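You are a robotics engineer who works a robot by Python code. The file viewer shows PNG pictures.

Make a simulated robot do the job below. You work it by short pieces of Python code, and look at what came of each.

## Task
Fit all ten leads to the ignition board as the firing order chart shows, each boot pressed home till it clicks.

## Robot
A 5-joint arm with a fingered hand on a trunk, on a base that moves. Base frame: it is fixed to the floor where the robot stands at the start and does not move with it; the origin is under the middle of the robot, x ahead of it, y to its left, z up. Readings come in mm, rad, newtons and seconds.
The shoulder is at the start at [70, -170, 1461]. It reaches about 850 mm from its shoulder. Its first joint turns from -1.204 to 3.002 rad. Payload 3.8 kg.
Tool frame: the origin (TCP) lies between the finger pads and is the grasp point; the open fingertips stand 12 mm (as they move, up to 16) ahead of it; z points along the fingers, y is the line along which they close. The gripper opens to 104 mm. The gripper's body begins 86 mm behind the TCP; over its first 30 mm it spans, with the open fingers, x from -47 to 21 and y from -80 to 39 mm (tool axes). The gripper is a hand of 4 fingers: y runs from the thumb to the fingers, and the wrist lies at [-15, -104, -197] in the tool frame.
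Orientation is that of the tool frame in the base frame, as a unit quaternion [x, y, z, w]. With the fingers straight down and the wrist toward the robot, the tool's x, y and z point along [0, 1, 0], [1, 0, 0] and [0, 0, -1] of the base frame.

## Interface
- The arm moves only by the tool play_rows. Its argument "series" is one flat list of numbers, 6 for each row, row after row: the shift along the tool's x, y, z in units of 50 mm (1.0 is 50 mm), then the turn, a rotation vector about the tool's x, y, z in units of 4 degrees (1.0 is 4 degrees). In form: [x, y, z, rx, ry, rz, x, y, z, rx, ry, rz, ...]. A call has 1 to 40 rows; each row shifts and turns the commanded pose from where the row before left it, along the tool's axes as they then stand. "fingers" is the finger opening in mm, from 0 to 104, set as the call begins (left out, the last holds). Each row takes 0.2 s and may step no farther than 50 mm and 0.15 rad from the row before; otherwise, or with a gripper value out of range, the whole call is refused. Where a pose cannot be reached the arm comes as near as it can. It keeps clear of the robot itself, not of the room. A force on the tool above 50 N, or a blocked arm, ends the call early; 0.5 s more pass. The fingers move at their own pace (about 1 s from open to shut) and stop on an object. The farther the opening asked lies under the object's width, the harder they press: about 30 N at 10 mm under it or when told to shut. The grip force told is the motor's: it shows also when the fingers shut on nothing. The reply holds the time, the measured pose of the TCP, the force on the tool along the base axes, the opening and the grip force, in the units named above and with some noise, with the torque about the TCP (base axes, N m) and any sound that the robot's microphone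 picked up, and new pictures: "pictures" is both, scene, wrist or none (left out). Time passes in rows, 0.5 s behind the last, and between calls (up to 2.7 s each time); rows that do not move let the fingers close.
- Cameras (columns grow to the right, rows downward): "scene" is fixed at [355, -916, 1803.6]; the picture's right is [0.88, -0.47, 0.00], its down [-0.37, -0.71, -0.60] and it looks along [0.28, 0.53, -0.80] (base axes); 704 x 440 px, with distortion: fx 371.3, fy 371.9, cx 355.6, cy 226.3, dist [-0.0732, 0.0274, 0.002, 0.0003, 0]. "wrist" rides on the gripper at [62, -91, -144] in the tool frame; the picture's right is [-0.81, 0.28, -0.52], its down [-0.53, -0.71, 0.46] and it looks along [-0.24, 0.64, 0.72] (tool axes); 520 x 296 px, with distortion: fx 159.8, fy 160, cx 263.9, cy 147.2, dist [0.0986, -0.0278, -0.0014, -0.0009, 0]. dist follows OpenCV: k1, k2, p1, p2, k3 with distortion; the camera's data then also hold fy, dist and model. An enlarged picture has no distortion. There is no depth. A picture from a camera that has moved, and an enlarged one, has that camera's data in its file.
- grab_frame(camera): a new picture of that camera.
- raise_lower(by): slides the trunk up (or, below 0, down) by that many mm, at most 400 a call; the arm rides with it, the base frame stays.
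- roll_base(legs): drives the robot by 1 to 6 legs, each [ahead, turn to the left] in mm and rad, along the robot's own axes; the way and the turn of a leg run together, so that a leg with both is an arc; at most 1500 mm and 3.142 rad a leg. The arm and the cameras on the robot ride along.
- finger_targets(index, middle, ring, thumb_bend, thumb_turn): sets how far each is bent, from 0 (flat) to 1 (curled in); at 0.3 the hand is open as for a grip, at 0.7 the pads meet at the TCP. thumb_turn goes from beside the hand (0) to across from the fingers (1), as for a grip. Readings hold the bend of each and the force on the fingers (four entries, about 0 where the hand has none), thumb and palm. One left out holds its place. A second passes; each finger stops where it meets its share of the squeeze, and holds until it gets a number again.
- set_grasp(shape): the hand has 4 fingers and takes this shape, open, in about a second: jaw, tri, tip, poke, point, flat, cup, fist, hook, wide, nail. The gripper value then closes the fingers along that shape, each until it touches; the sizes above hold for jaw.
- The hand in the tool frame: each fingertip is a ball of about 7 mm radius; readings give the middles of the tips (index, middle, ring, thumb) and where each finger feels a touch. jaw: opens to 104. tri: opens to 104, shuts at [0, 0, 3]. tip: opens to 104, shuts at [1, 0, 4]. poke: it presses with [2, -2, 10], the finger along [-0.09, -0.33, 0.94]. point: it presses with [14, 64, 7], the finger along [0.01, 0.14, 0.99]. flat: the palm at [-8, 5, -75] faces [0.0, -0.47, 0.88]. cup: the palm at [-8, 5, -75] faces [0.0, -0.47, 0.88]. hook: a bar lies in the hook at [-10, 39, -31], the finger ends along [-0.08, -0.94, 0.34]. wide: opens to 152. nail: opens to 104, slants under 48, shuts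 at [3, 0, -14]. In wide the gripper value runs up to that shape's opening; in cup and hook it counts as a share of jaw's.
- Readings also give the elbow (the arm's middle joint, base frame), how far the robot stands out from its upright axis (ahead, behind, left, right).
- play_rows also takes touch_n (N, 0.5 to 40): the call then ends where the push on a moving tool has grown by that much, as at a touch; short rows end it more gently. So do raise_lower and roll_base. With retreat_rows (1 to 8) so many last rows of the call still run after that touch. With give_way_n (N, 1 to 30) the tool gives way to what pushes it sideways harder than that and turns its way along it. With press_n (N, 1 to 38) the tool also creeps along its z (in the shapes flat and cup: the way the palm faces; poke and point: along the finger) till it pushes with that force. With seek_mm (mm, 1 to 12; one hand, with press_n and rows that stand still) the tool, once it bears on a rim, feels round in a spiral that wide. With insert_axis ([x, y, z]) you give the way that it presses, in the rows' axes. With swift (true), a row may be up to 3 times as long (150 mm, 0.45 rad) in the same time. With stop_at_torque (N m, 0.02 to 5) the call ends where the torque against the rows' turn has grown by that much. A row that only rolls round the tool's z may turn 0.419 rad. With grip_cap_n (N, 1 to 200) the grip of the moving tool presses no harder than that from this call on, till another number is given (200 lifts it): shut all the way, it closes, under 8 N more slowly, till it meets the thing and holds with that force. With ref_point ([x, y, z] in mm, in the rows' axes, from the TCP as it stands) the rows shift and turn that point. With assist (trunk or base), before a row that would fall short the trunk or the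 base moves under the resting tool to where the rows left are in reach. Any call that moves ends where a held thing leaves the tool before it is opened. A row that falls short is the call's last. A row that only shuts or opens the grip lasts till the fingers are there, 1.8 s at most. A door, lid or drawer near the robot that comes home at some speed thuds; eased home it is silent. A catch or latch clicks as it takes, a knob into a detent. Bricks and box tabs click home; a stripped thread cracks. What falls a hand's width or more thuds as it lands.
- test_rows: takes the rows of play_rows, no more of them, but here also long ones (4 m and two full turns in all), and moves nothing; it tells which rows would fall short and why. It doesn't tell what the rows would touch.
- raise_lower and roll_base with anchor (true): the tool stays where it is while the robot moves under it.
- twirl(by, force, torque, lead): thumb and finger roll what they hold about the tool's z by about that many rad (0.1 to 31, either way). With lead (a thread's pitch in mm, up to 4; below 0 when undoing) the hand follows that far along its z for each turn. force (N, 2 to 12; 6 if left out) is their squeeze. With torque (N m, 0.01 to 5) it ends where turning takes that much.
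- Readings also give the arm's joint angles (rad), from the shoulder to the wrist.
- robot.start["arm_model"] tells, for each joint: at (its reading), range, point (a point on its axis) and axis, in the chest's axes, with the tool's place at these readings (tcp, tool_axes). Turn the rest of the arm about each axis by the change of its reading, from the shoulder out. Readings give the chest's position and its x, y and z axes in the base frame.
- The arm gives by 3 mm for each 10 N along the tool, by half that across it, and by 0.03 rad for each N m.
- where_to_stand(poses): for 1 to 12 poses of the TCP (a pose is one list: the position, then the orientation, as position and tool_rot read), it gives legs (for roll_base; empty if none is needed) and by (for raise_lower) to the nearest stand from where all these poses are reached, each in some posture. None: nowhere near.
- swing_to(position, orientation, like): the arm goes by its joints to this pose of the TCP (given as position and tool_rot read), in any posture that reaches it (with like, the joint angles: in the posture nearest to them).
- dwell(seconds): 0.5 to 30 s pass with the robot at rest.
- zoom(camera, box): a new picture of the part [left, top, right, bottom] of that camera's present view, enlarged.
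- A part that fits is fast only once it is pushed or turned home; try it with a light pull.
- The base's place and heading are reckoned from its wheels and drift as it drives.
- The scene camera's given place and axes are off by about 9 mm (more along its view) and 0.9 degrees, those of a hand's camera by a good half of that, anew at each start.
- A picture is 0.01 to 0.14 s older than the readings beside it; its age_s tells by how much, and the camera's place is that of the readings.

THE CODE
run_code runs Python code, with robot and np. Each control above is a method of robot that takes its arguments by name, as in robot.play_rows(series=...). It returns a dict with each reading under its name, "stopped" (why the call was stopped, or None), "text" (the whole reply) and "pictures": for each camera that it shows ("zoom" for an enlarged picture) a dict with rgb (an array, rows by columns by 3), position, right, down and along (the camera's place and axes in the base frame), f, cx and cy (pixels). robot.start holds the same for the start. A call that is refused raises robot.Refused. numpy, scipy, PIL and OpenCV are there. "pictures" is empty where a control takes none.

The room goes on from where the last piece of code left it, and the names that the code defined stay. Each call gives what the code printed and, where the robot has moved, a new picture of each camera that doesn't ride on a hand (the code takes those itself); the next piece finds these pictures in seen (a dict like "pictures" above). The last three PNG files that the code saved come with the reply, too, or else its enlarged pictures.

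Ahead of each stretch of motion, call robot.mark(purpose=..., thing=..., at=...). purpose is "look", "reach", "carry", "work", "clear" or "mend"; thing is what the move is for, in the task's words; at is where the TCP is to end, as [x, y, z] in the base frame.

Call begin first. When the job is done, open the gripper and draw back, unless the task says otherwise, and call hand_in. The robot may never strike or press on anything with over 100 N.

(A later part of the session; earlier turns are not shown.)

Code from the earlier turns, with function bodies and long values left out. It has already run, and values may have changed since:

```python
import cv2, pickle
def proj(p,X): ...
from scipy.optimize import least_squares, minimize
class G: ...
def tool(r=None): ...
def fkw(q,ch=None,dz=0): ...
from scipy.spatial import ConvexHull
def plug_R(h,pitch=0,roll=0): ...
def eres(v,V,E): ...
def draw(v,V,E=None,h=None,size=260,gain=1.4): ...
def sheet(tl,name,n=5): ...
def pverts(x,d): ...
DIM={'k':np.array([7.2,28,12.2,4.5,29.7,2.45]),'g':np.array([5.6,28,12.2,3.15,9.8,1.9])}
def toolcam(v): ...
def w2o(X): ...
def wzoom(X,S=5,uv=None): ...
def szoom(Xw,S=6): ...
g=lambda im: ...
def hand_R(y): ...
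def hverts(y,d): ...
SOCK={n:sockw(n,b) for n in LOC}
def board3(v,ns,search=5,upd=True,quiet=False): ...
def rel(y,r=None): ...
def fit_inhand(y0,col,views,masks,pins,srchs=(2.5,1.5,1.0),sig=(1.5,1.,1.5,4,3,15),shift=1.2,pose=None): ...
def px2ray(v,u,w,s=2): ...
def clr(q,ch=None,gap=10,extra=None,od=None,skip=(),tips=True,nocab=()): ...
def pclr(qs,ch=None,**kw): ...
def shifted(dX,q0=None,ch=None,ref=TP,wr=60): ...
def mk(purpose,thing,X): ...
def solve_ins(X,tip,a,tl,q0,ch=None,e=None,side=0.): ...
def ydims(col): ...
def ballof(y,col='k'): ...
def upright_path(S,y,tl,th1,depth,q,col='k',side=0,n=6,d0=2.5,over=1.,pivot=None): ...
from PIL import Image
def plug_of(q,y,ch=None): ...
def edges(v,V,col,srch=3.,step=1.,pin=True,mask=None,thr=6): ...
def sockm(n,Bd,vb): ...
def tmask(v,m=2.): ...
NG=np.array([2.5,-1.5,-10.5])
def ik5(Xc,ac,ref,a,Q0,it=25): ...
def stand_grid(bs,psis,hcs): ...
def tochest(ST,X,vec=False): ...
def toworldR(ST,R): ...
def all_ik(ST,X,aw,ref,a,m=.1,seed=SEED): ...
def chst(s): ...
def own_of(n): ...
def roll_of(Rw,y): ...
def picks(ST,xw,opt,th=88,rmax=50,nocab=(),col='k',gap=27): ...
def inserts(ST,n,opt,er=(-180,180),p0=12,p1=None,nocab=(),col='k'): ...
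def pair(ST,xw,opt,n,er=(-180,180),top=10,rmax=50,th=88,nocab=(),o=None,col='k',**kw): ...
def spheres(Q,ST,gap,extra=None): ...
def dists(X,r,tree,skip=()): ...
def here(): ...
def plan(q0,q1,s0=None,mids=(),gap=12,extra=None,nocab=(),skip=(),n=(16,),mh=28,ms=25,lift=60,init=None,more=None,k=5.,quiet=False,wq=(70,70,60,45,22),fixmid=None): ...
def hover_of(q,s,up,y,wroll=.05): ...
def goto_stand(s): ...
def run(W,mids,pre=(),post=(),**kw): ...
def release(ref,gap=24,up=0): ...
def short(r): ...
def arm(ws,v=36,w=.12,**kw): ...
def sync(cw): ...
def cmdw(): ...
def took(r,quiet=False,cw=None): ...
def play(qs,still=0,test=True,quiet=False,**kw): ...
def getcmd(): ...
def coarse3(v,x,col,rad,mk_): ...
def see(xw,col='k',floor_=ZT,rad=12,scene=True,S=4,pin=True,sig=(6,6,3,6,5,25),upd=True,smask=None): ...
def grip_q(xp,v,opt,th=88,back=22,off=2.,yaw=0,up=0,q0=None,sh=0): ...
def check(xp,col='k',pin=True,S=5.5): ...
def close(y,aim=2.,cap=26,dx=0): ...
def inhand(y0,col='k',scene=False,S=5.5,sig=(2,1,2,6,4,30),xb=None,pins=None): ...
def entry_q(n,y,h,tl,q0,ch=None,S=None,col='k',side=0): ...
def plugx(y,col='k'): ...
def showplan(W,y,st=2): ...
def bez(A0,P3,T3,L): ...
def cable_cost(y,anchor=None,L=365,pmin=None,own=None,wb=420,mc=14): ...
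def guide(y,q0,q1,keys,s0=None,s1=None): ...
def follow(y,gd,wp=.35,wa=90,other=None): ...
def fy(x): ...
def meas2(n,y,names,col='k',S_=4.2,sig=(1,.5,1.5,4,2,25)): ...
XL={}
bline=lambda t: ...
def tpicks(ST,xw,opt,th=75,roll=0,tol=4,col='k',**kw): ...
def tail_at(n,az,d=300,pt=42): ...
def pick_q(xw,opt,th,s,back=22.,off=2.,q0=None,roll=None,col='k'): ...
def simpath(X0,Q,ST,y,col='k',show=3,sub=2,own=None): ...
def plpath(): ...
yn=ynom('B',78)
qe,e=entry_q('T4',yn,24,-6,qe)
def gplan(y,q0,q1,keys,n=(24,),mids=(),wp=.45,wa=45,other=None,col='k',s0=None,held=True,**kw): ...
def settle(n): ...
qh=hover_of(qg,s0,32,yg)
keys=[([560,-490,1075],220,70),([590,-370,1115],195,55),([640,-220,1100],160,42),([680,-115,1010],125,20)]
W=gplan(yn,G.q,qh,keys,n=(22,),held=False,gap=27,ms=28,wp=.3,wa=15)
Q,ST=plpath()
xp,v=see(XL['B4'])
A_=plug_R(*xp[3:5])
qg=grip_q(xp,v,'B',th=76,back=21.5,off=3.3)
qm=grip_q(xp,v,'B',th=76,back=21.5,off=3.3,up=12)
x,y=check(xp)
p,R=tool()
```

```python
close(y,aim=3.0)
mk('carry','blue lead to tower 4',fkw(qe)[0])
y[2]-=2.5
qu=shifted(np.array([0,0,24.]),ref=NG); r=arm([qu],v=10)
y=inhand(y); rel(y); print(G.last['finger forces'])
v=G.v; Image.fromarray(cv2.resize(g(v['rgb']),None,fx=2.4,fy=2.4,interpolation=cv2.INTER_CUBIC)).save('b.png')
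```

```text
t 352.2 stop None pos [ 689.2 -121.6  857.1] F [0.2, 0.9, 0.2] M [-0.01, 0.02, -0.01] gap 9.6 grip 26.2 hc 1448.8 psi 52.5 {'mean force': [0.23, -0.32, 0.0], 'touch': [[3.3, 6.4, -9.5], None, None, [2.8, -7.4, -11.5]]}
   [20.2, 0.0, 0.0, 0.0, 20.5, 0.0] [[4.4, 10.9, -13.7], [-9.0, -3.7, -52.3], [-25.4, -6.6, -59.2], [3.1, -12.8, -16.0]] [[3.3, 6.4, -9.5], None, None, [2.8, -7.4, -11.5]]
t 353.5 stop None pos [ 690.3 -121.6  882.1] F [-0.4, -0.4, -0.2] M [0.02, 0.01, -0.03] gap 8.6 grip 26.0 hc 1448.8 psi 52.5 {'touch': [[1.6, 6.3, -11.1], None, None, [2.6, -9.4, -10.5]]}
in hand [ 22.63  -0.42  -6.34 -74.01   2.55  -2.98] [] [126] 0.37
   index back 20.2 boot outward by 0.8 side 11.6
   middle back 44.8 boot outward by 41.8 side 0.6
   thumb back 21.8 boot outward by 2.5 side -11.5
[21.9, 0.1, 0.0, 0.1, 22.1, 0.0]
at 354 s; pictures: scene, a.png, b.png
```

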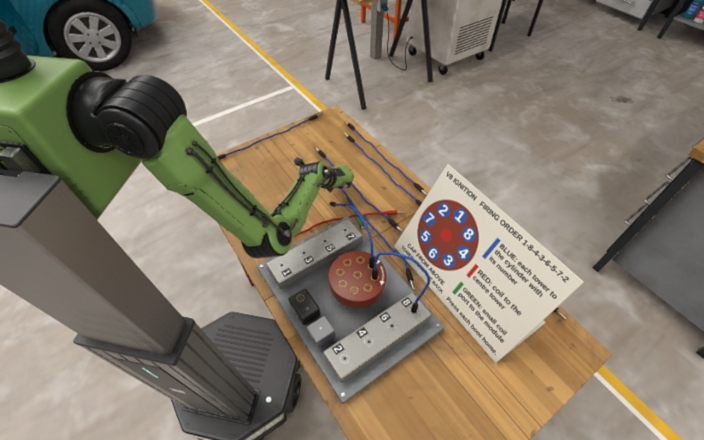

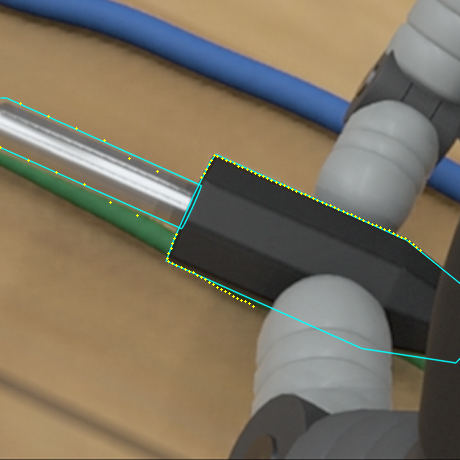

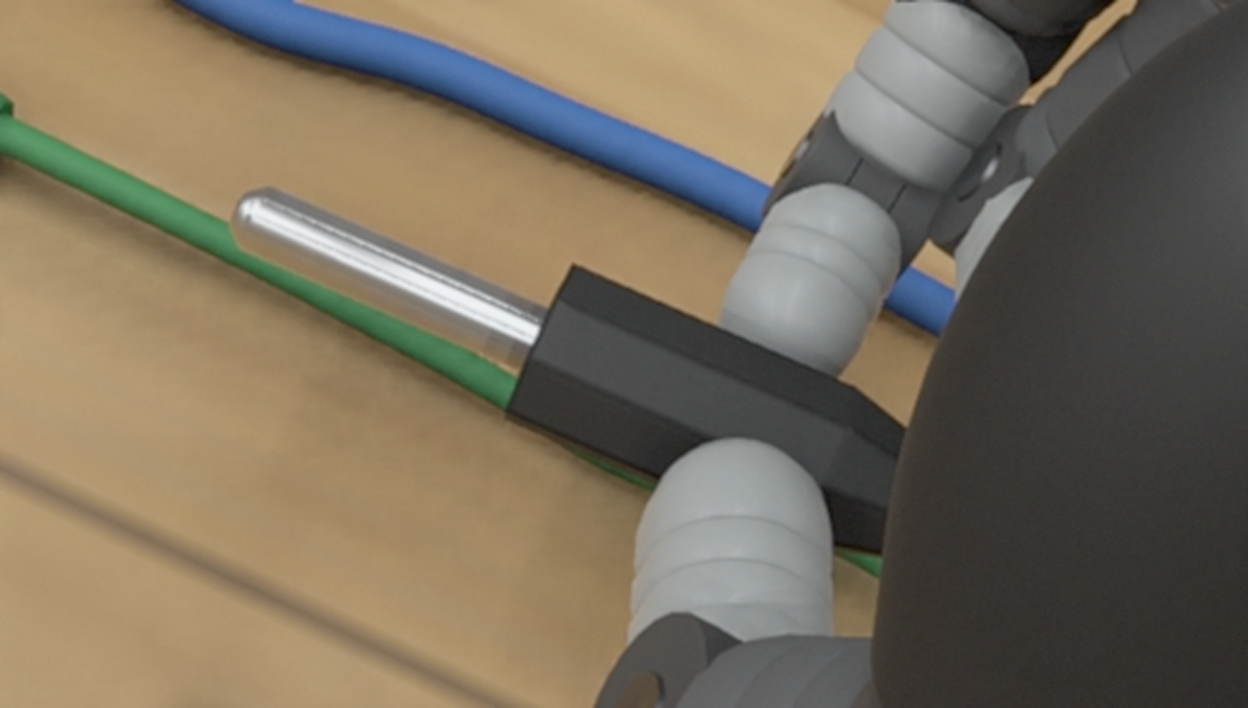

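```python
qe,e=entry_q('T4',y,24,-4,qe); print(qe,e,clr(qe))
keys=[([690,-100,990],104,18),([675,-110,1090],122,40),([625,-215,1125],165,52),([585,-375,1130],203,60),([575,-495,1085],222,76)]
W=gplan(y,G.q,qe,keys,ms=30)
Q,ST=plpath(); print(np.array([np.r_[plug_of(q,y,chst(here()))[:5].round(),q.round(2)] for q in Q[::2]]))
assert G.pl['hard']>15 and G.pl['soft']>10
r=arm(list(W[0][:10]),v=30,w=.11)
def big(v,s=1.6,name='a.png'): Image.fromarray(cv2.resize(g(v['rgb']),None,fx=s,fy=s,interpolation=cv2.INTER_CUBIC)).save(name)
def wfull(name='c.png'): big(robot.grab_frame(camera='wrist')['pictures']['wrist'],2,name)
big(szoom(np.array([730,-330,930]),3.5)); wfull()
```

```text
[-0.96  1.01  0.83  1.61 -0.86] 58.01415552357431 ((28.8, 'th0', 'boot T8'), (21.1, 'th0', '8'))
cost 22141 hard 39 plug @23 soft 15 flange @21 top 1149 len 732
[[ 692.   -101.    893.     98.      2.     -0.02    0.4     1.41   -0.71    0.94]
 [ 694.    -97.    953.    113.      6.     -0.12    0.49    1.58   -0.53    0.77]
 [ 691.    -97.   1009.    128.     17.     -0.22    0.61    1.69   -0.26    0.53]
 [ 682.   -104.   1057.    139.     33.     -0.3     0.76    1.71    0.09    0.29]
 [ 667.   -127.   1093.    149.     45.     -0.38    0.94    1.66    0.49    0.18]
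 [ 645.   -169.   1116.    164.     49.     -0.48    1.13    1.57    0.88    0.17]
 [ 624.   -225.   1127.    179.     54.     -0.59    1.28    1.46    1.23    0.08]
 [ 610.   -286.   1131.   -168.     57.     -0.72    1.4     1.34    1.51   -0.06]
 [ 604.   -346.   1135.   -155.     55.     -0.87    1.49    1.21    1.73   -0.14]
 [ 600.   -407.   1135.   -148.     41.     -1.      1.53    1.08    1.86    0.01]
 [ 571.   -466.   1108.   -158.     34.     -1.04    1.36    0.98    1.89    0.08]
 [ 548.   -511.   1041.    175.     69.     -1.02    1.07    0.88    1.83   -0.61]
 [ 588.   -525.    996.   -122.     86.     -0.96    1.01    0.83    1.61   -0.86]]
t 358.1 stop None pos [ 654.9 -163.8 1130.4] F [-0.2, -0.3, 0.0] M [0.04, 0.06, 0.0] gap 8.4 grip 26.0 hc 1451.7 psi 52.5 {'touch': [[0.4, 6.2, -9.7], None, None, [1.0, -8.9, -12.0]]}
at 359 s; pictures: scene, a.png, c.png
```

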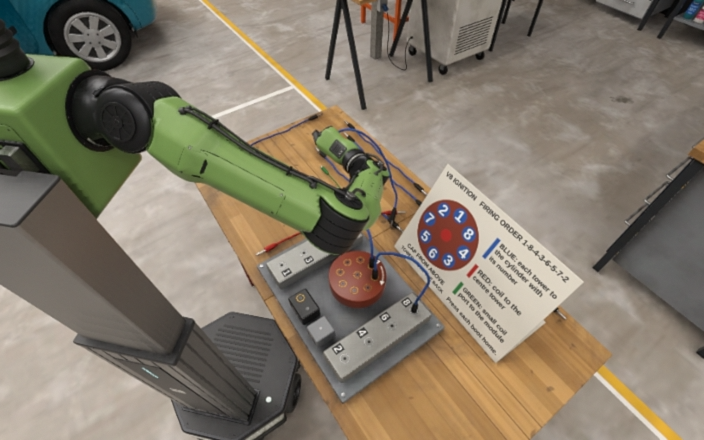

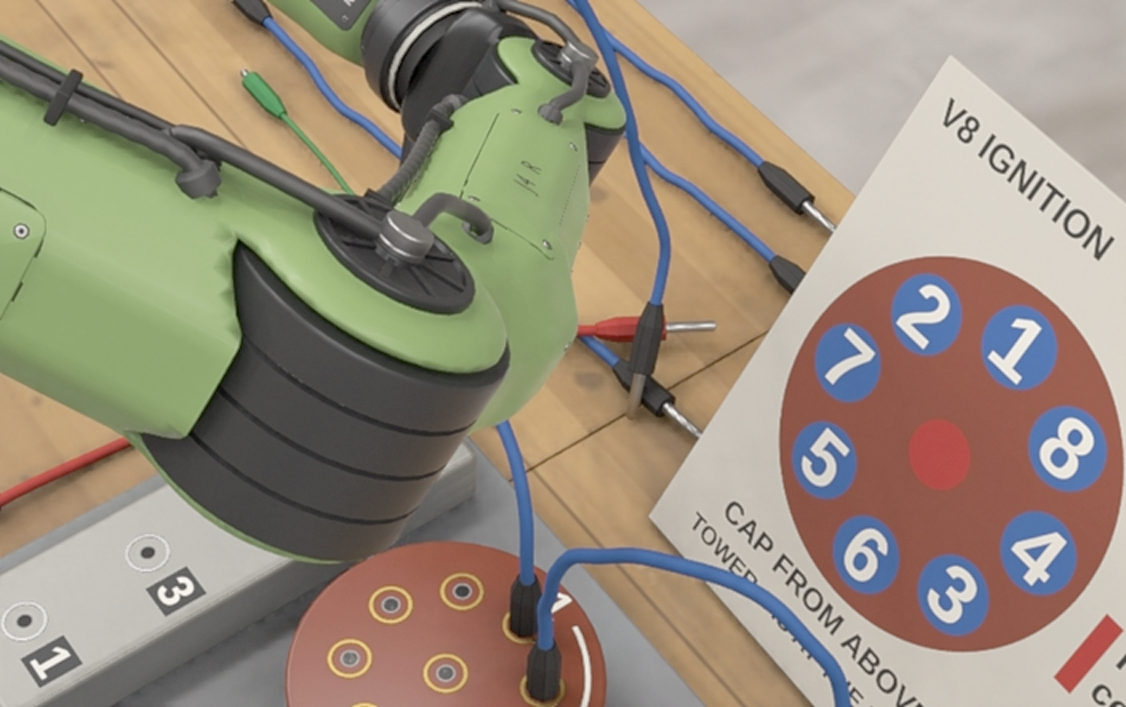

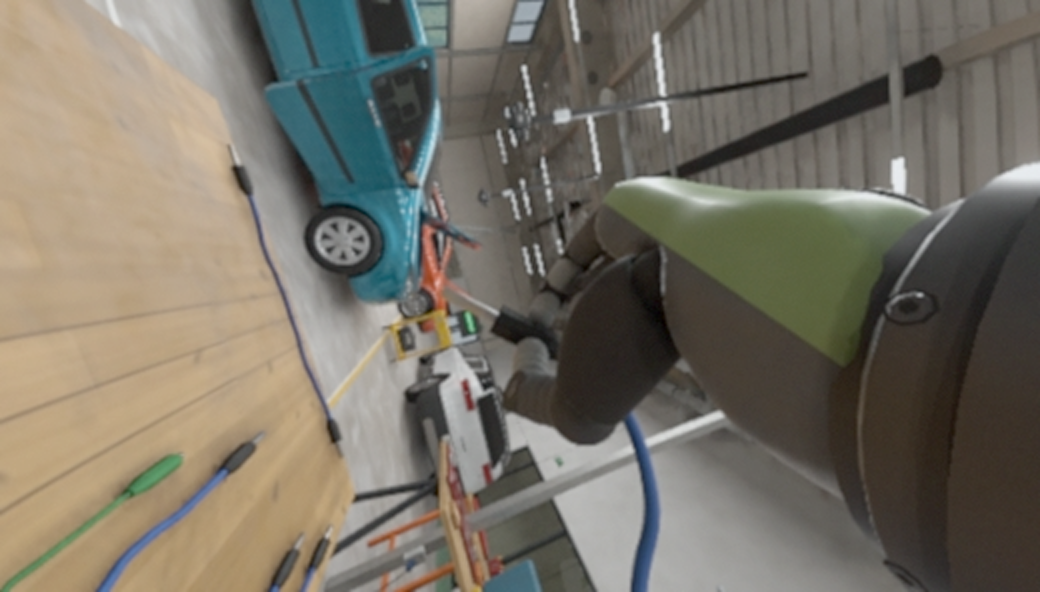

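```python
def inhand2(y0,col='k',ths=(-30,-22,-15,-8,0,8,15),yaws=(0,),S=4.2,v=None,quiet=False):
    """in-hand fit from several starting pivots; best by matched edges"""
    p,R=tool(); B=y0[3]<0; a=hand_R(y0)[:,0]
    v=v or wzoom(p+R@np.array([24 if B else 6,0,-12]),S); m=tmask(v); best=None; sg=1 if B else -1
    for d in ths:
      for yw in yaws:
        y1=y0.copy(); c=y0[:3]-22*a; y1[3]+=d*sg; y1[4]+=yw; y1[:3]=c+22*hand_R(y1)[:,0]
        yy,sh,n,res=fit_inhand(y1,col,[v],[m],[B],sig=(1.2,.5,1.5,5,2,25),srchs=(2.5,1.5,1,.7)); sc=n[0]/(.35+res)
        if best is None or sc>best[0]: best=(sc,yy,n,res,G.tl)
    sheet(best[4],'a.png'); G.v=v; print('in hand',best[1].round(1),best[2:4]); return best[1]
y1=inhand2(y); rel(y1); big(G.v,2.4,'b.png')
```

```text
in hand [ 23.   -0.5  -8.8 -79.7   2.9  -0.3] ([72], 0.11)
   index back 20.0 boot outward by 0.3 side 11.8
   middle back 40.4 boot outward by 43.5 side 0.8
   thumb back 21.5 boot outward by 2.1 side -11.3
at 362 s; pictures: a.png, b.png
```

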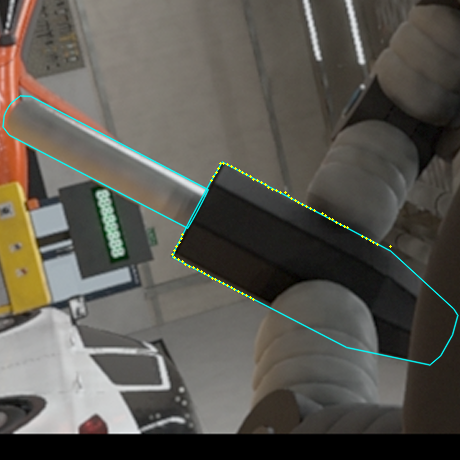

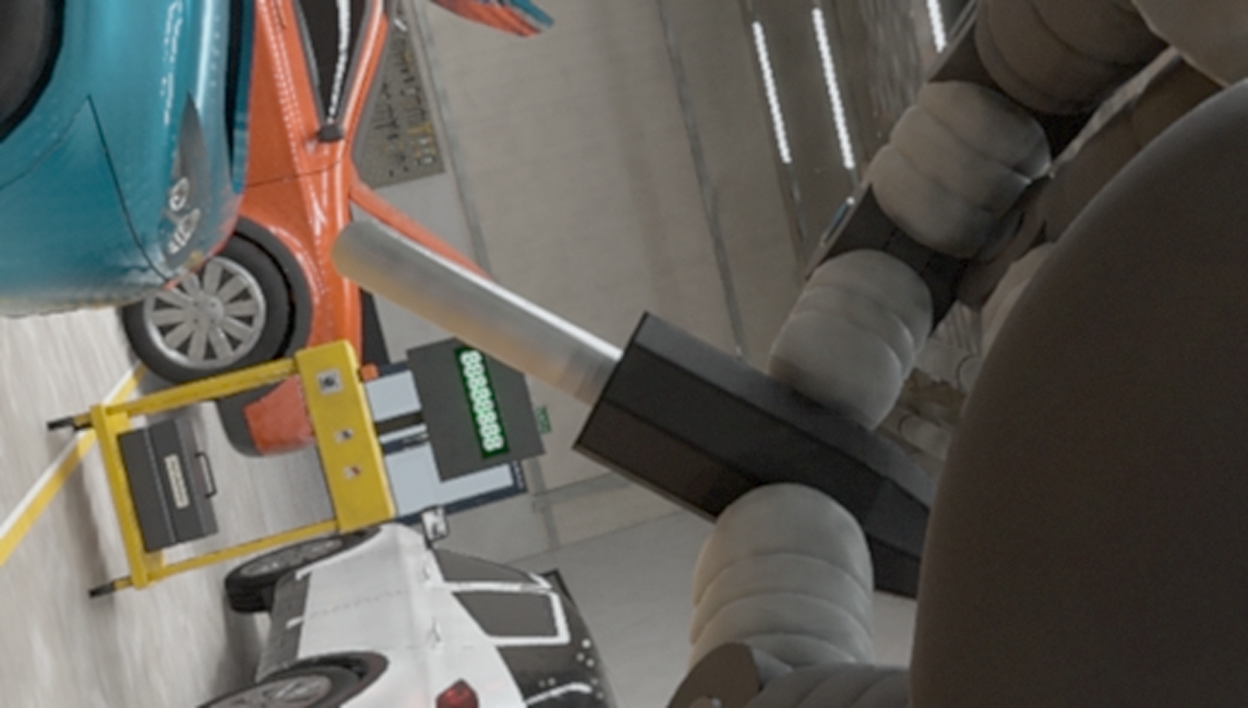

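```python
y=y1; qe,e=entry_q('T4',y,22,-9,qe); print(qe,e,clr(qe))
keys=[([620,-260,1120],185,55),([590,-390,1120],205,58),([572,-495,1075],215,72)]
W=gplan(y,G.q,qe,keys,n=(16,),ms=26)
Q,ST=plpath(); print(np.array([np.r_[plug_of(q,y,chst(here()))[:5].round(),q.round(2)] for q in Q[::2]]))
assert G.pl['hard']>15 and G.pl['soft']>10
r=arm(list(W[0]),v=28,w=.11,still=1)
y=inhand2(y,ths=(-15,-8,0,8))
y,S=meas2('T4',y,['T4','T3','C','T7','T5','T6','T2']); big(G.v,2.4,'b.png')
big(szoom(np.array([700,-400,960]),3.5),1.6,'c.png')
```

```text
[-0.94  0.99  0.83  1.59 -0.87] 57.05261233410177 ((24.0, 'th0', 'boot T8'), (16.7, 'th0', '8'))
cost 12813 hard 34 plug @15 soft 13 cam @10 top 1140 len 449
[[ 643.   -171.   1118.    172.     47.     -0.48    1.13    1.57    0.87    0.17]
 [ 630.   -222.   1119.   -176.     52.     -0.58    1.24    1.46    1.16    0.07]
 [ 619.   -274.   1121.   -166.     56.     -0.68    1.32    1.36    1.41   -0.07]
 [ 612.   -329.   1124.   -156.     57.     -0.81    1.41    1.24    1.62   -0.17]
 [ 609.   -385.   1128.   -146.     51.     -0.94    1.48    1.12    1.78   -0.17]
 [ 597.   -444.   1124.   -146.     37.     -1.03    1.46    1.      1.87   -0.01]
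 [ 551.   -492.   1075.   -167.     55.     -1.03    1.17    0.94    1.89   -0.4 ]
 [ 556.   -516.   1031.   -171.     76.     -1.01    1.03    0.86    1.77   -0.78]
 [ 589.   -524.    994.   -123.     81.     -0.94    0.99    0.83    1.59   -0.87]]
t 369.5 stop None pos [ 591.8 -512.1 1011.4] F [-0.6, 0.1, 0.5] M [-0.03, 0.0, 0.03] gap 8.4 grip 25.4 hc 1451.3 psi 52.5 {'touch': [[-0.1, 5.5, -10.7], None, None, [0.9, -8.6, -12.3]]}
in hand [ 23.1  -0.1  -7.8 -77.9   4.    3.7] ([87], 0.03)
board [ 0.5  0.3  1.8 -5.3  0.1 -2.9] [('T4', 4228, 0.3), ('T3', 4223, 0.6), ('C', 643, 1.5), ('T7', 900, 2.0), ('T5', 1640, 1.1), ('T6', 1250, 1.5), ('T2', 1116, 8.4)]
y [ 23.1  -0.2  -7.8 -78.    4.    3.6] [85] 0.14 ball-S [-1.5  2.1 18.4] dir [-0.08 -0.1  -0.99]
at 370 s; pictures: scene, a.png, b.png, c.png
```

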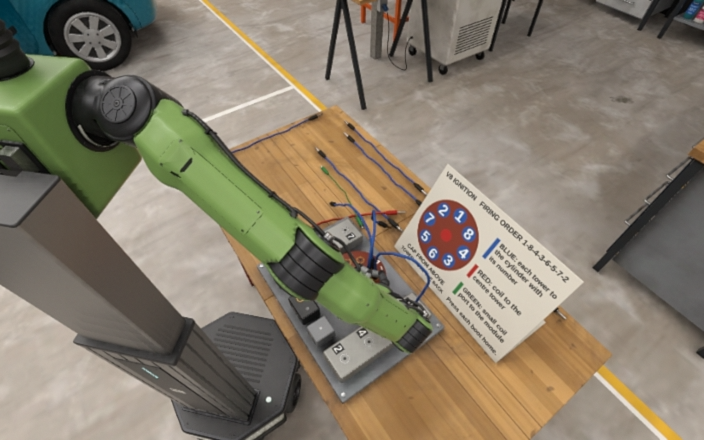

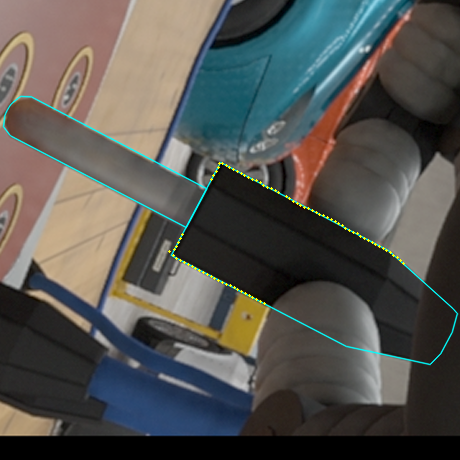

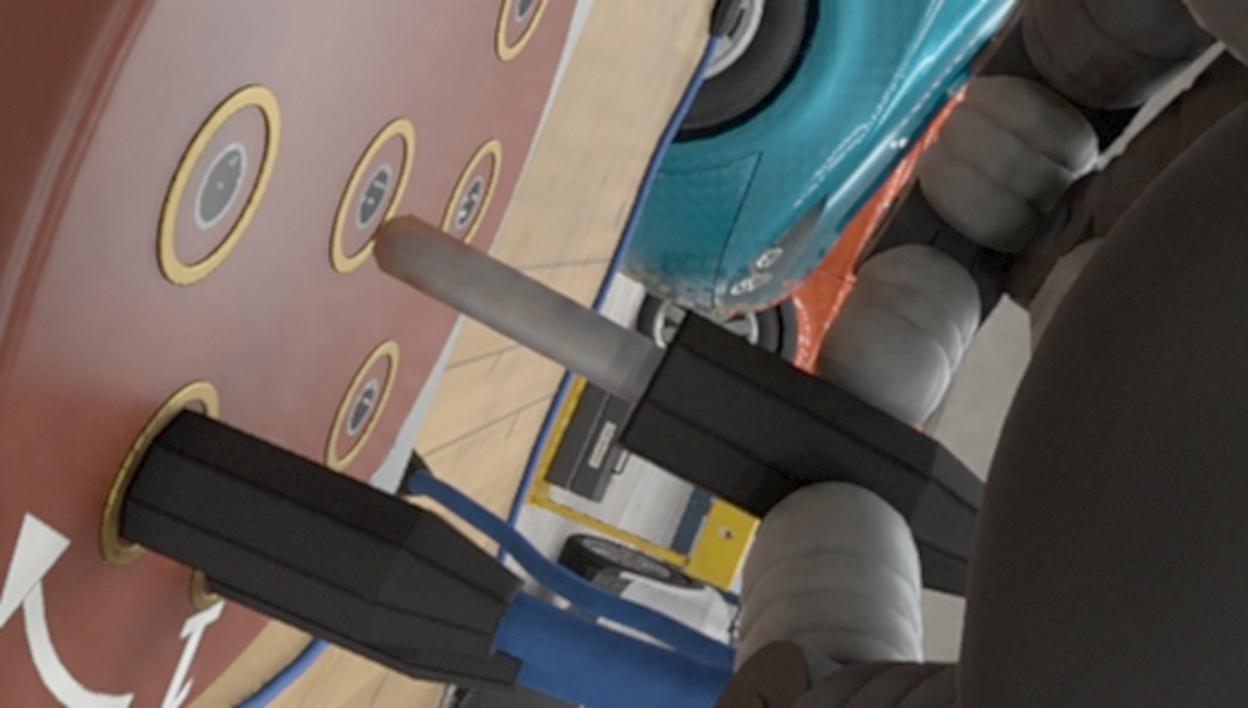

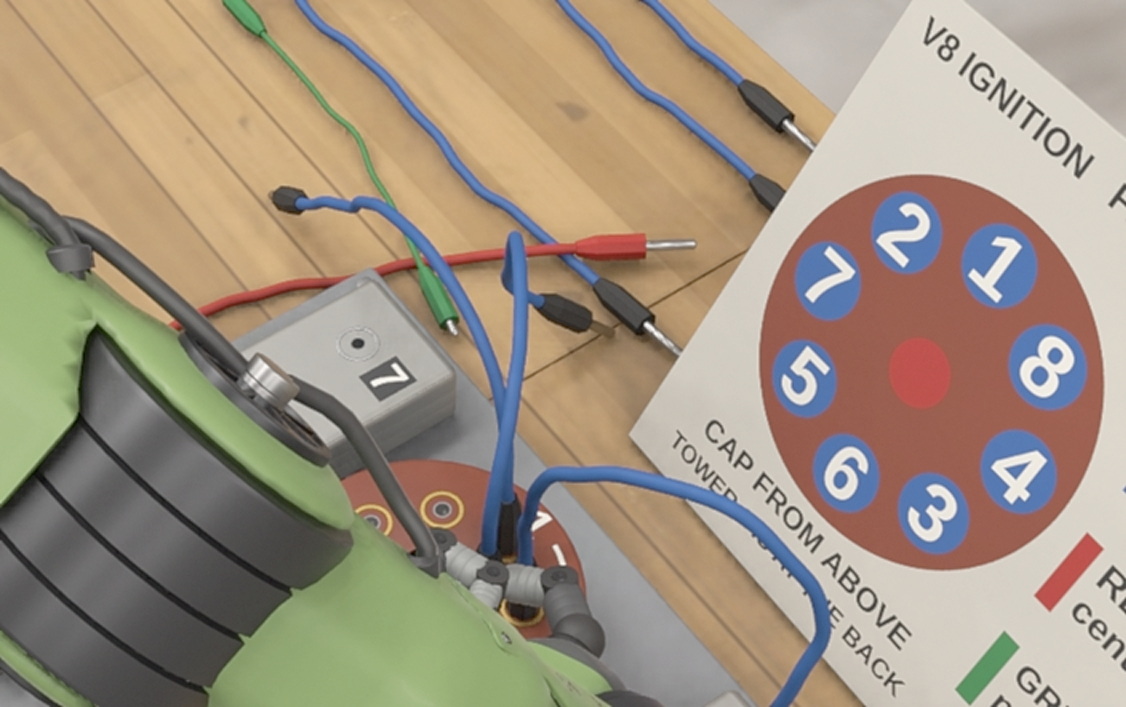

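```python
def low(n,y,S,tl,names,col='k',h=7.,side=0):
    q6,e=entry_q(n,y,h,tl,G.q,S=S,col=col,side=side); print('e %.0f'%e,clr(q6)); arm([q6],v=10,w=.07,still=1)
    y,S=meas2(n,y,names,col); big(G.v,2.4,'b.png'); return y,S
def enter(n,y,S,tl,col='k',side=0,hs=(5.2,4.,2,0,-2,-4.5)):
    bl,a=ballof(y,col); q=G.q; qs=[]
    for h in hs: q,_,e,er=solve_ins(S+[0,0,h],bl,a,tl,q,side=side); qs.append(q)
    r=play(qs,touch_n=4,test=False); pm,Rm=cmdw(); print('ball-S',(pm+Rm@bl-S).round(1))
    p,R=tool(); G.v=wzoom(p+R@(y[:3]+a*4),4.2); big(G.v,2.4,'b.png'); return r
TL=-8; y,S=low('T4',y,S,TL,['T4','T3','C','T7','T5','T6','T2'])
```

```text
e 55 ((18.1, 'th0', 'boot T8'), (18.1, 'th0', '8'))
t 370.7 stop None pos [ 594.  -514.4  999.9] F [-1.3, 0.3, 0.7] M [0.0, 0.02, 0.02] gap 8.4 grip 26.3 hc 1451.3 psi 52.5 {'touch': [[-0.3, 5.9, -10.1], None, None, [1.2, -8.8, -12.3]]}
board [-0.4  0.6  0.9  1.  -0.   0.4] [('T4', 2988, 0.1), ('T3', 3721, 0.3), ('C', 1203, 0.2), ('T7', 846, 0.2), ('T5', 1239, 0.1), ('T6', 2238, 0.2), ('T2', 929, 0.4)]
y [ 23.1  -0.2  -7.8 -78.    4.1   1.9] [86] 0.21 ball-S [ 0.6 -1.4  8.2] dir [-0.08 -0.11 -0.99]
at 371 s; pictures: scene, a.png, b.png
```

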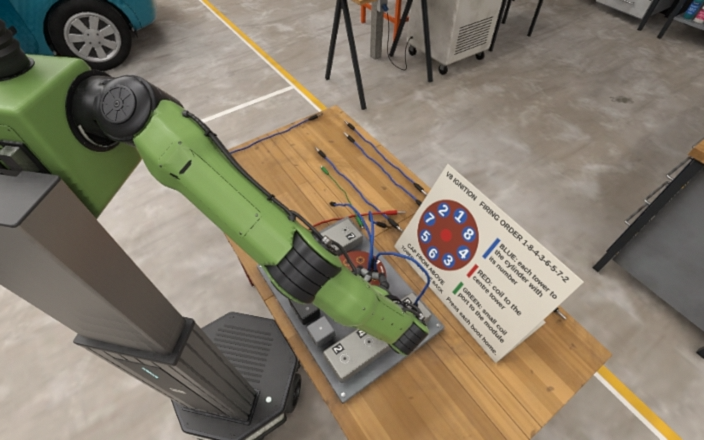

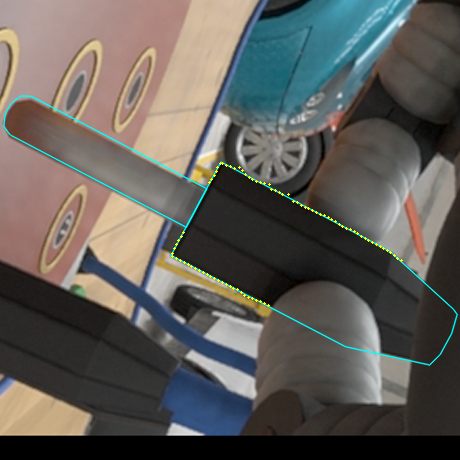

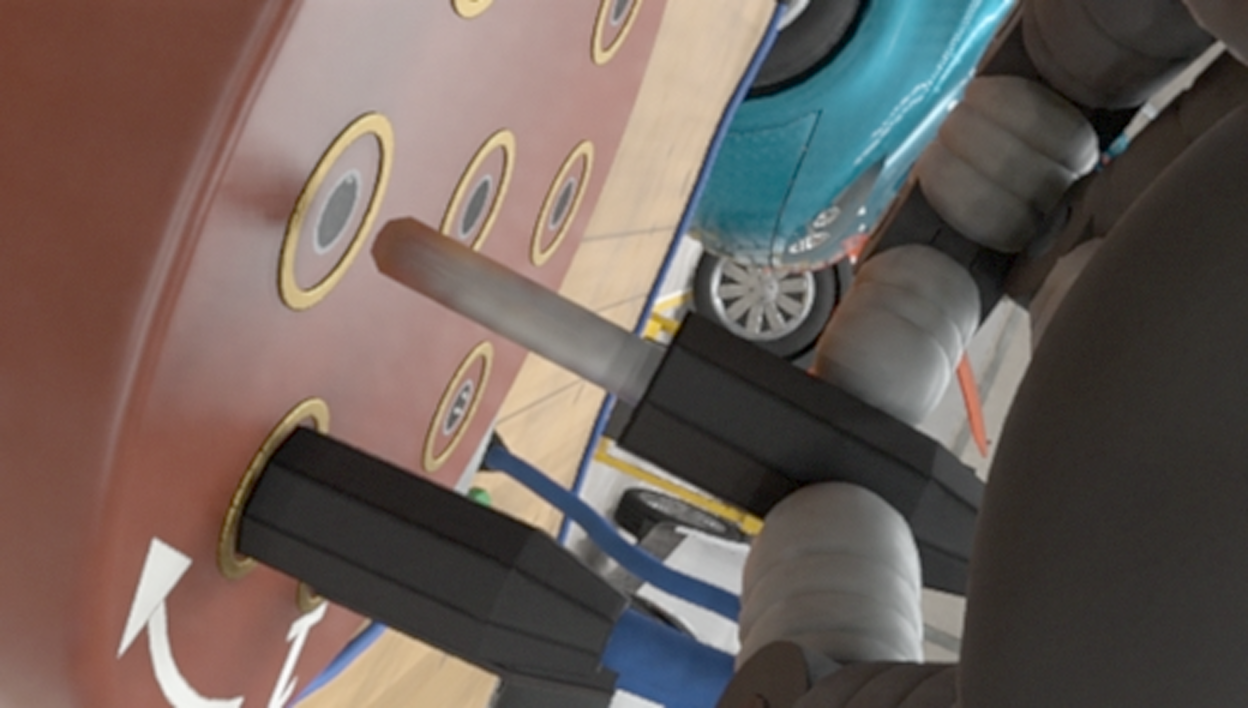

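```python
mk('work','press the blue lead boot home in tower 4',fkw(G.q)[0]-[0,0,35])
r=enter('T4',y,S,TL,hs=(5.2,4.,2,0,-2,-3.5))
```

```text
t 372.3 stop None pos [ 594.4 -513.3  988. ] F [-1.2, 0.0, -0.6] M [-0.04, 0.03, -0.02] gap 8.4 grip 25.4 hc 1449.7 psi 52.5 {'touch': [[-0.2, 5.5, -9.9], None, None, [1.2, -9.5, -11.5]]}
ball-S [ 0.2 -0.2 -4.1]
at 372 s; pictures: scene, b.png
```

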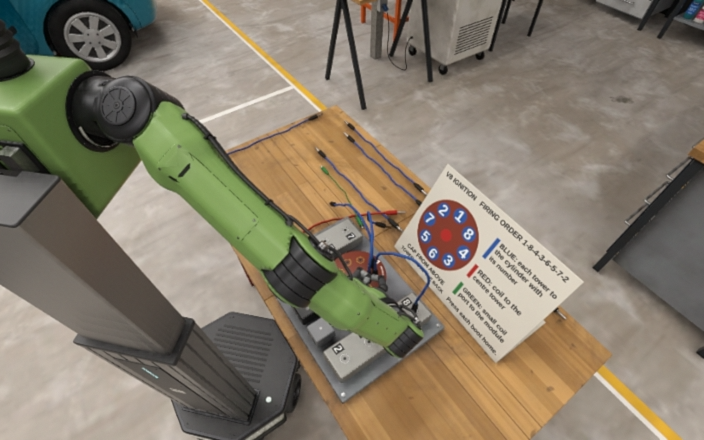

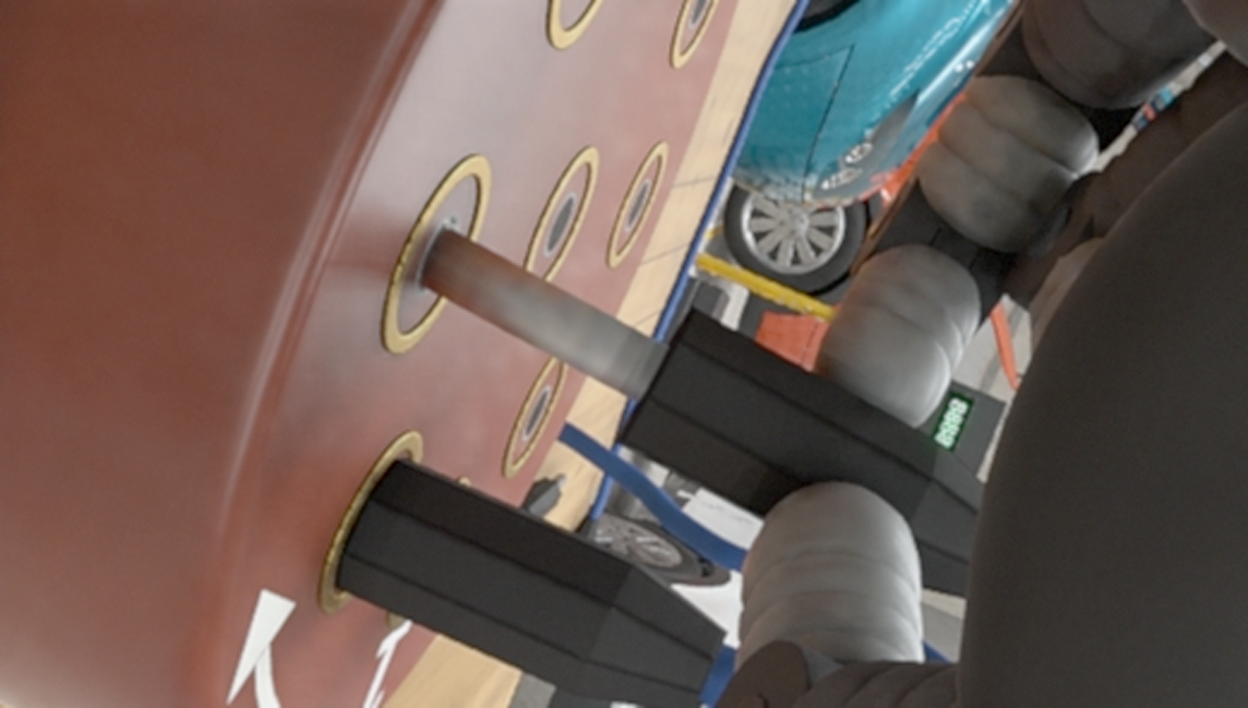

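```python
def home(n,y,S,tl,th1,col='k',d0=3.5,side=0,over=4.7,tn=22,pivot=22.):
    d=ydims(col); full=d[4]-d[5]; dep=min(10.5,full-1); q=G.q; qs=[]; y2=y
    if abs(tl)+abs(side)>.5 or abs(th1-y[3])>.5: qs,y2=upright_path(S,y,tl,th1,dep,q,col,side=side,n=max(3,int(abs(tl)/3)+1),d0=d0,over=0,pivot=pivot); q=qs[-1]
    else: dep=d0
    bl,a=ballof(y2,col); m=int(np.ceil((full+over-dep)/2.5))
    for h in np.linspace(dep,full+over,m+1)[1:]: q,_,e,er=solve_ins(S-[0,0,h],bl,a,0,q); assert er<.05; qs.append(q)
    print('clear',pclr(qs[:-2],gap=10,skip=('boot '+n,)))
    r=play(qs,touch_n=tn,test=False); p,R=tool(); G.v=wzoom(p+R@(y2[:3]-a*2),4.2); big(G.v,1.8,'b.png'); pm,Rm=cmdw(); print('front-S',(pm+Rm@y2[:3]-S).round(1)); return y2,r
y,r=home('T4',y,S,TL,-69)
```

```text
clear ((8.5, 'idx2', 'cap', 9), (20.1, 'th0', '8', 0))
t 374.4 stop stopped in row 8: the force on the tool changed by as much as was asked; the commanded pose now lies on the row's line, as far along as the tool got pos [ 588.6 -519.9  979.4] F [-0.7, 0.5, 5.7] M [0.0, 0.07, 0.05] gap 8.2 grip 26.3 hc 1448.4 psi 52.5 {'touch': [[2.8, 6.9, -10.9], None, None, [-2.2, -8.0, -11.6]], 'stopped in row 8': "the force on the tool changed by as much as was asked; the commanded pose now lies on the row's line, as far along as the tool got"}
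front-S [ 1.  -0.6 13.1]
at 374 s; pictures: scene, b.png
```

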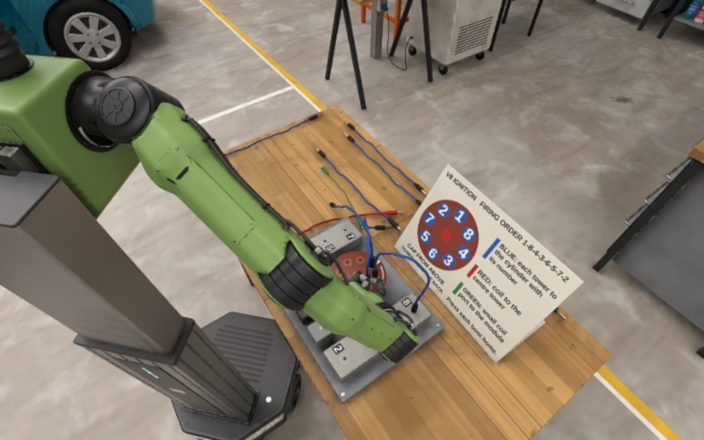

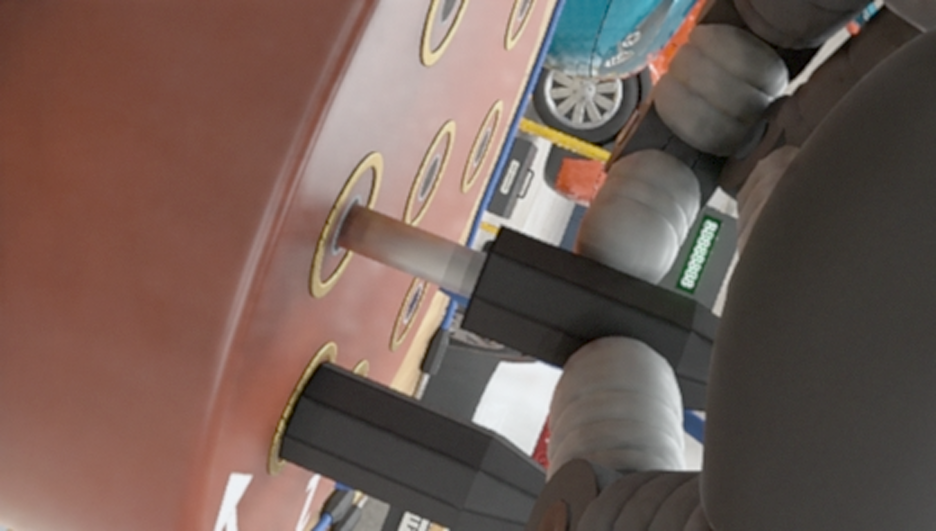

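```python
def lean_now(n,y,names,col='k'):
    p,R=tool(); a=hand_R(y)[:,0]; v=wzoom(p+R@(y[:3]-a*2),5); m=tmask(v); out=[]
    c=np.mean([w2o(SOCK[m_]) for m_ in names],0); vb=wzoom(.5*c+.5*w2o(SOCK[n]),3.6); Bd,xb=board3(vb,names,upd=False); S=sockm(n,Bd,vb); pm,Rm=cmdw()
    for dx in (0,-3,-6):
        y1=y.copy(); y1[:3]+=a*dx; yy,sh,nn,res=fit_inhand(y1,col,[v],[m],[False],sig=(2,.7,2,5,4,25),srchs=(2.5,1.5,1,.7)); out.append((nn[0]/(.35+res),yy,G.tl,nn,res))
    _,yy,tl_,nn,res=max(out,key=lambda t:t[0]); sheet(tl_,'a.png'); a=Rm@hand_R(yy)[:,0]; F=pm+Rm@yy[:3]; G.v=v; G.vb=vb
    print('y',yy.round(1),nn,res,'dir',a.round(3),'front-S',(F-S).round(1),'axis at rim',(F+a*((S[2]-F[2])/a[2])-S).round(1),'grip-S',(F-22*a-S).round(1)); rel(yy); return yy,S
y1,S1=lean_now('T4',y,['T4','T3','C','T7','T5','T6']); print(S1-S); big(G.v,2.4,'b.png')
big(szoom(SOCK['T4']+[0,0,25],6),1.8,'c.png')
```

```text
board [ 0.7  0.1  0.1  0.3 -0.9  0.9] [('T4', 2274, 0.1), ('T3', 2381, 0.1), ('C', 983, 0.4), ('T7', 474, 0.4), ('T5', 578, 0.2), ('T6', 1363, 0.1)]
y [ 20.5  -0.2  -4.6 -67.9   3.2   7.3] [82] 0.18 dir [ 0.02  0.01 -1.  ] front-S [-0.2  0.5 16.3] axis at rim [0.2 0.6 0. ] grip-S [-0.7  0.3 38.3]
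   index back 19.1 boot outward by 2.0 side 12.7
   middle back 47.6 boot outward by 39.2 side 1.1
   thumb back 24.1 boot outward by 1.6 side -10.8
[ 1.42 -0.73 -1.57]
at 374 s; pictures: a.png, b.png, c.png
```

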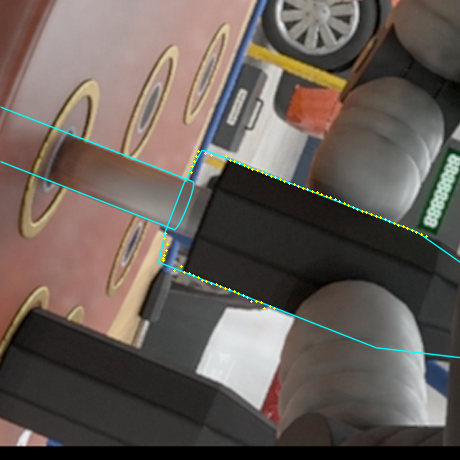

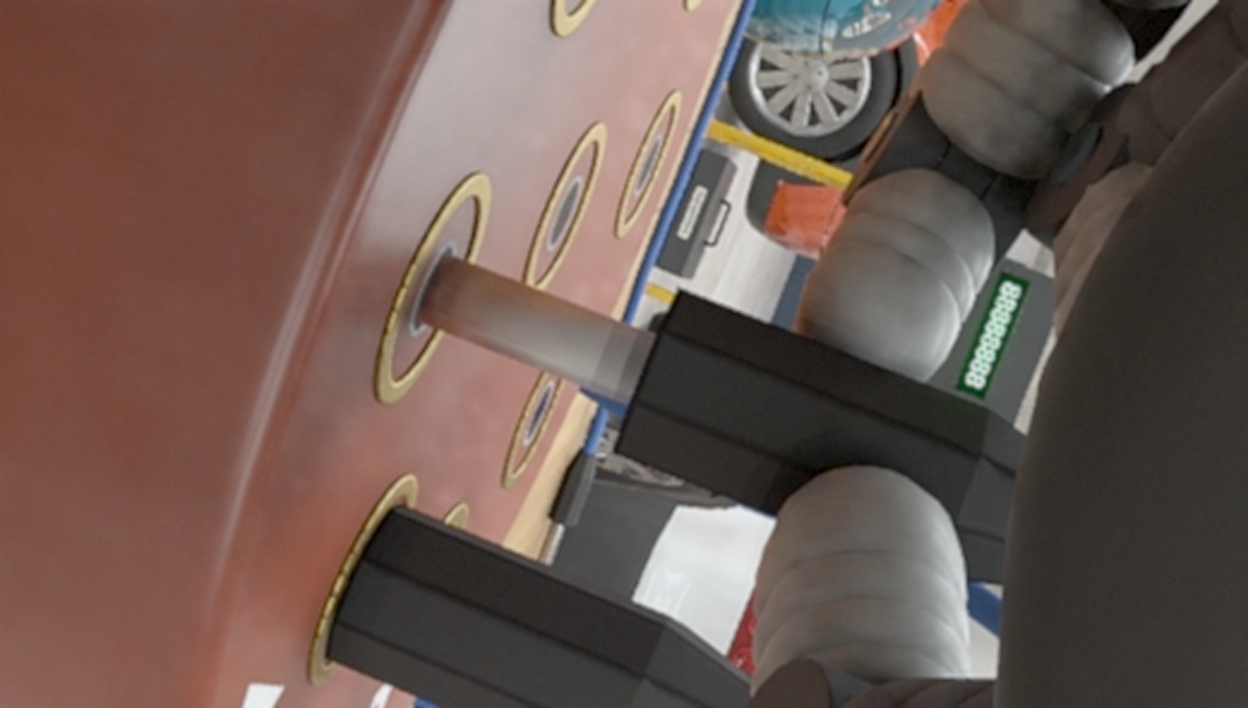

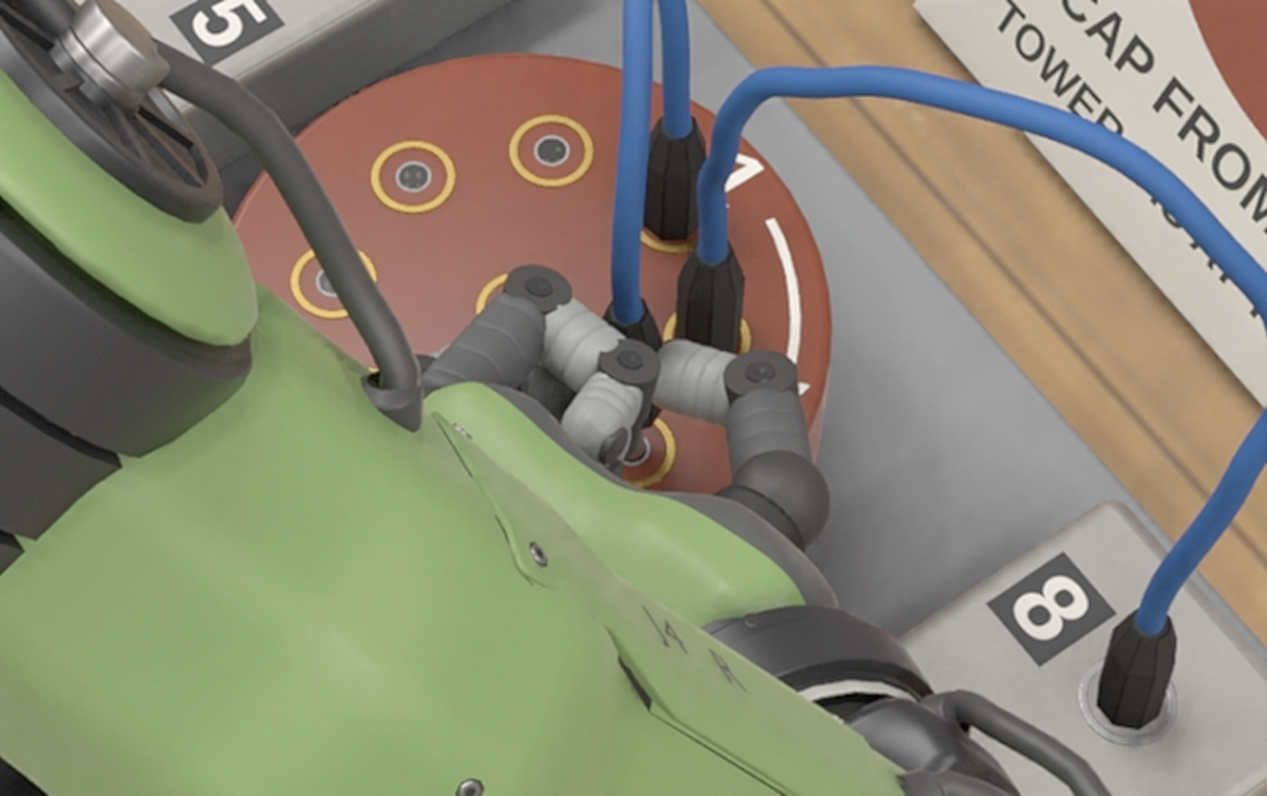

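```python
sv=szoom(SOCK['T4']+[0,0,25],6); s=3.
im=cv2.resize(g(sv['rgb']),None,fx=s,fy=s,interpolation=cv2.INTER_CUBIC)
for n,dz in (('T8',0),('T1',0),('T4',19.4),('c8',0)):
    V=pverts(np.r_[SOCK[n]+[0,0,dz],0,90,0],ydims('k'))[:24]; U=proj(sv,V)*s+(s-1)/2
    cv2.polylines(im,[U[ConvexHull(U).vertices].astype(np.int32)],True,(0,255,255),1); u=proj(sv,SOCK[n]+[0,0,dz+40])*s+1; cv2.circle(im,(int(u[0]),int(u[1])),3,(255,255,0),-1)
for n in SOCK: u=proj(sv,SOCK[n])*s+1; cv2.circle(im,(int(u[0]),int(u[1])),2,(0,255,0),-1)
Image.fromarray(im[100:900,650:1500]).save('c.png')
```

```text
at 374 s; pictures: c.png
```

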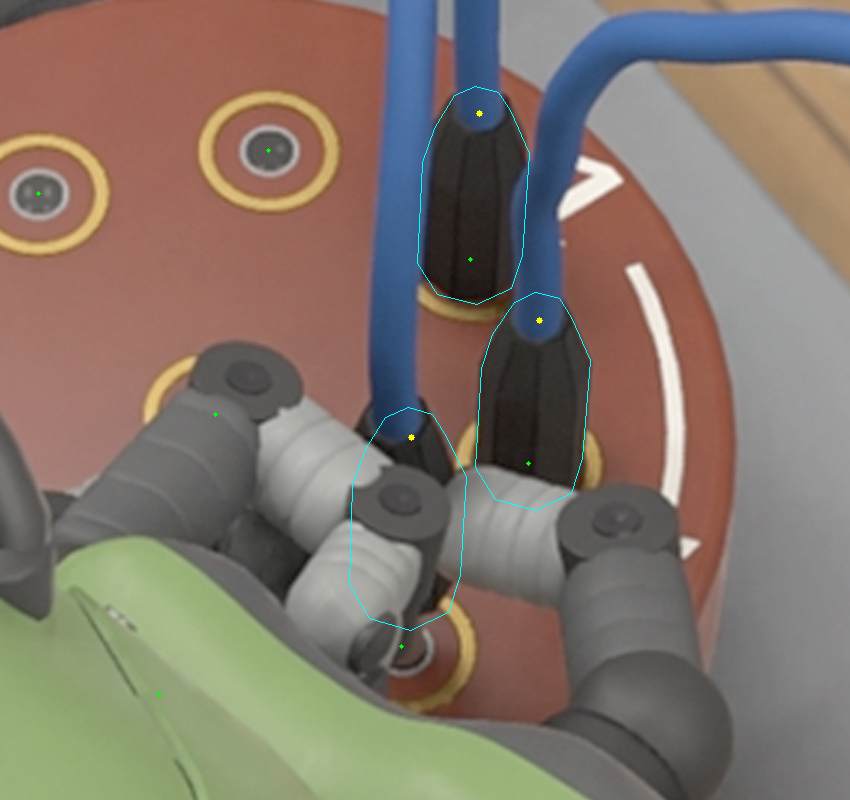

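```python
def fit_inhand(y0,col,views,masks,pins,srchs=(2.5,1.5,1.0),sig=(1.5,1.,1.5,4,3,15),shift=1.2,pose=None,mid=True):
    """views[0]: wrist view in the odometry frame; others may shift a little; the boot's axis passes midway between the two tips"""
    d=DIM['g' if col=='g' else 'k']; p,R=pose or toolcam(views[0]); n=len(views); y0=np.array(y0,float); x=np.r_[y0,np.zeros(3*(n-1))]
    ft=np.array(G.last['fingertips']); c=(ft[0]+ft[3])/2+[0,.35,0]; sig=np.array(sig,float)
    if mid: sig[1]=max(sig[1],1.5)
    VV=lambda x,i:hverts(x[:6],d)@R.T+p+(0 if i==0 else x[3+3*i:6+3*i])
    def md(x): a=hand_R(x[:6])[:,0]; return [((x[:3]+a*((c-x[:3])@a))[1]-c[1])/.1*mid]
    for srch in srchs:
        EE=[edges(v,VV(x,i),col,srch=srch,step=.6,pin=pins[i],mask=masks[i],thr=4) for i,v in enumerate(views)]
        f=lambda x:np.concatenate([eres(v,VV(x,i),E)/1.5 for i,(v,E) in enumerate(zip(views,EE))])
        def gg(x):
            r=f(x); fs=srch/2; return np.r_[np.sign(r)*fs*np.sqrt(np.log1p((r/fs)**2)),(x[:6]-y0)/sig,x[6:]/shift,md(x)]
        x=least_squares(gg,x).x
    G.tl=[draw(v,VV(x,i),E,size=460,h=140 if i==0 else 70) for i,(v,E) in enumerate(zip(views,EE))]
    return x[:6],x[6:],[len(E) for E in EE],round(float(np.median(abs(f(x)))*1.5),2)
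v=G.v; y0=y1.copy(); y0[:3]-=3*hand_R(y1)[:,0]
y2,sh,nn,res=fit_inhand(y0,'k',[v],[tmask(v)],[False],sig=(1,1,2,5,4,25),srchs=(1.5,1,.7)); sheet(G.tl,'a.png'); print(y2,nn,res); rel(y2)
pm,Rm=cmdw(); a=Rm@hand_R(y2)[:,0]; F=pm+Rm@y2[:3]; print('dir',a.round(3),'front',(F-S1).round(1),'grip',(F-19*a-S1).round(1),'rim',(F+a*((S1[2]-F[2])/a[2])-S1).round(1))
```

```text
[ 17.35   0.35  -4.7  -70.31   1.58   5.32] [78] 0.16
   index back 16.4 boot outward by 3.8 side 11.5
   middle back 43.0 boot outward by 42.2 side -1.0
   thumb back 20.8 boot outward by 3.6 side -12.2
dir [ 0.02 -0.04 -1.  ] front [-0.1  1.8 19.1] grip [-0.4  2.6 38.1] rim [0.2 1.  0. ]
at 374 s; pictures: a.png
```

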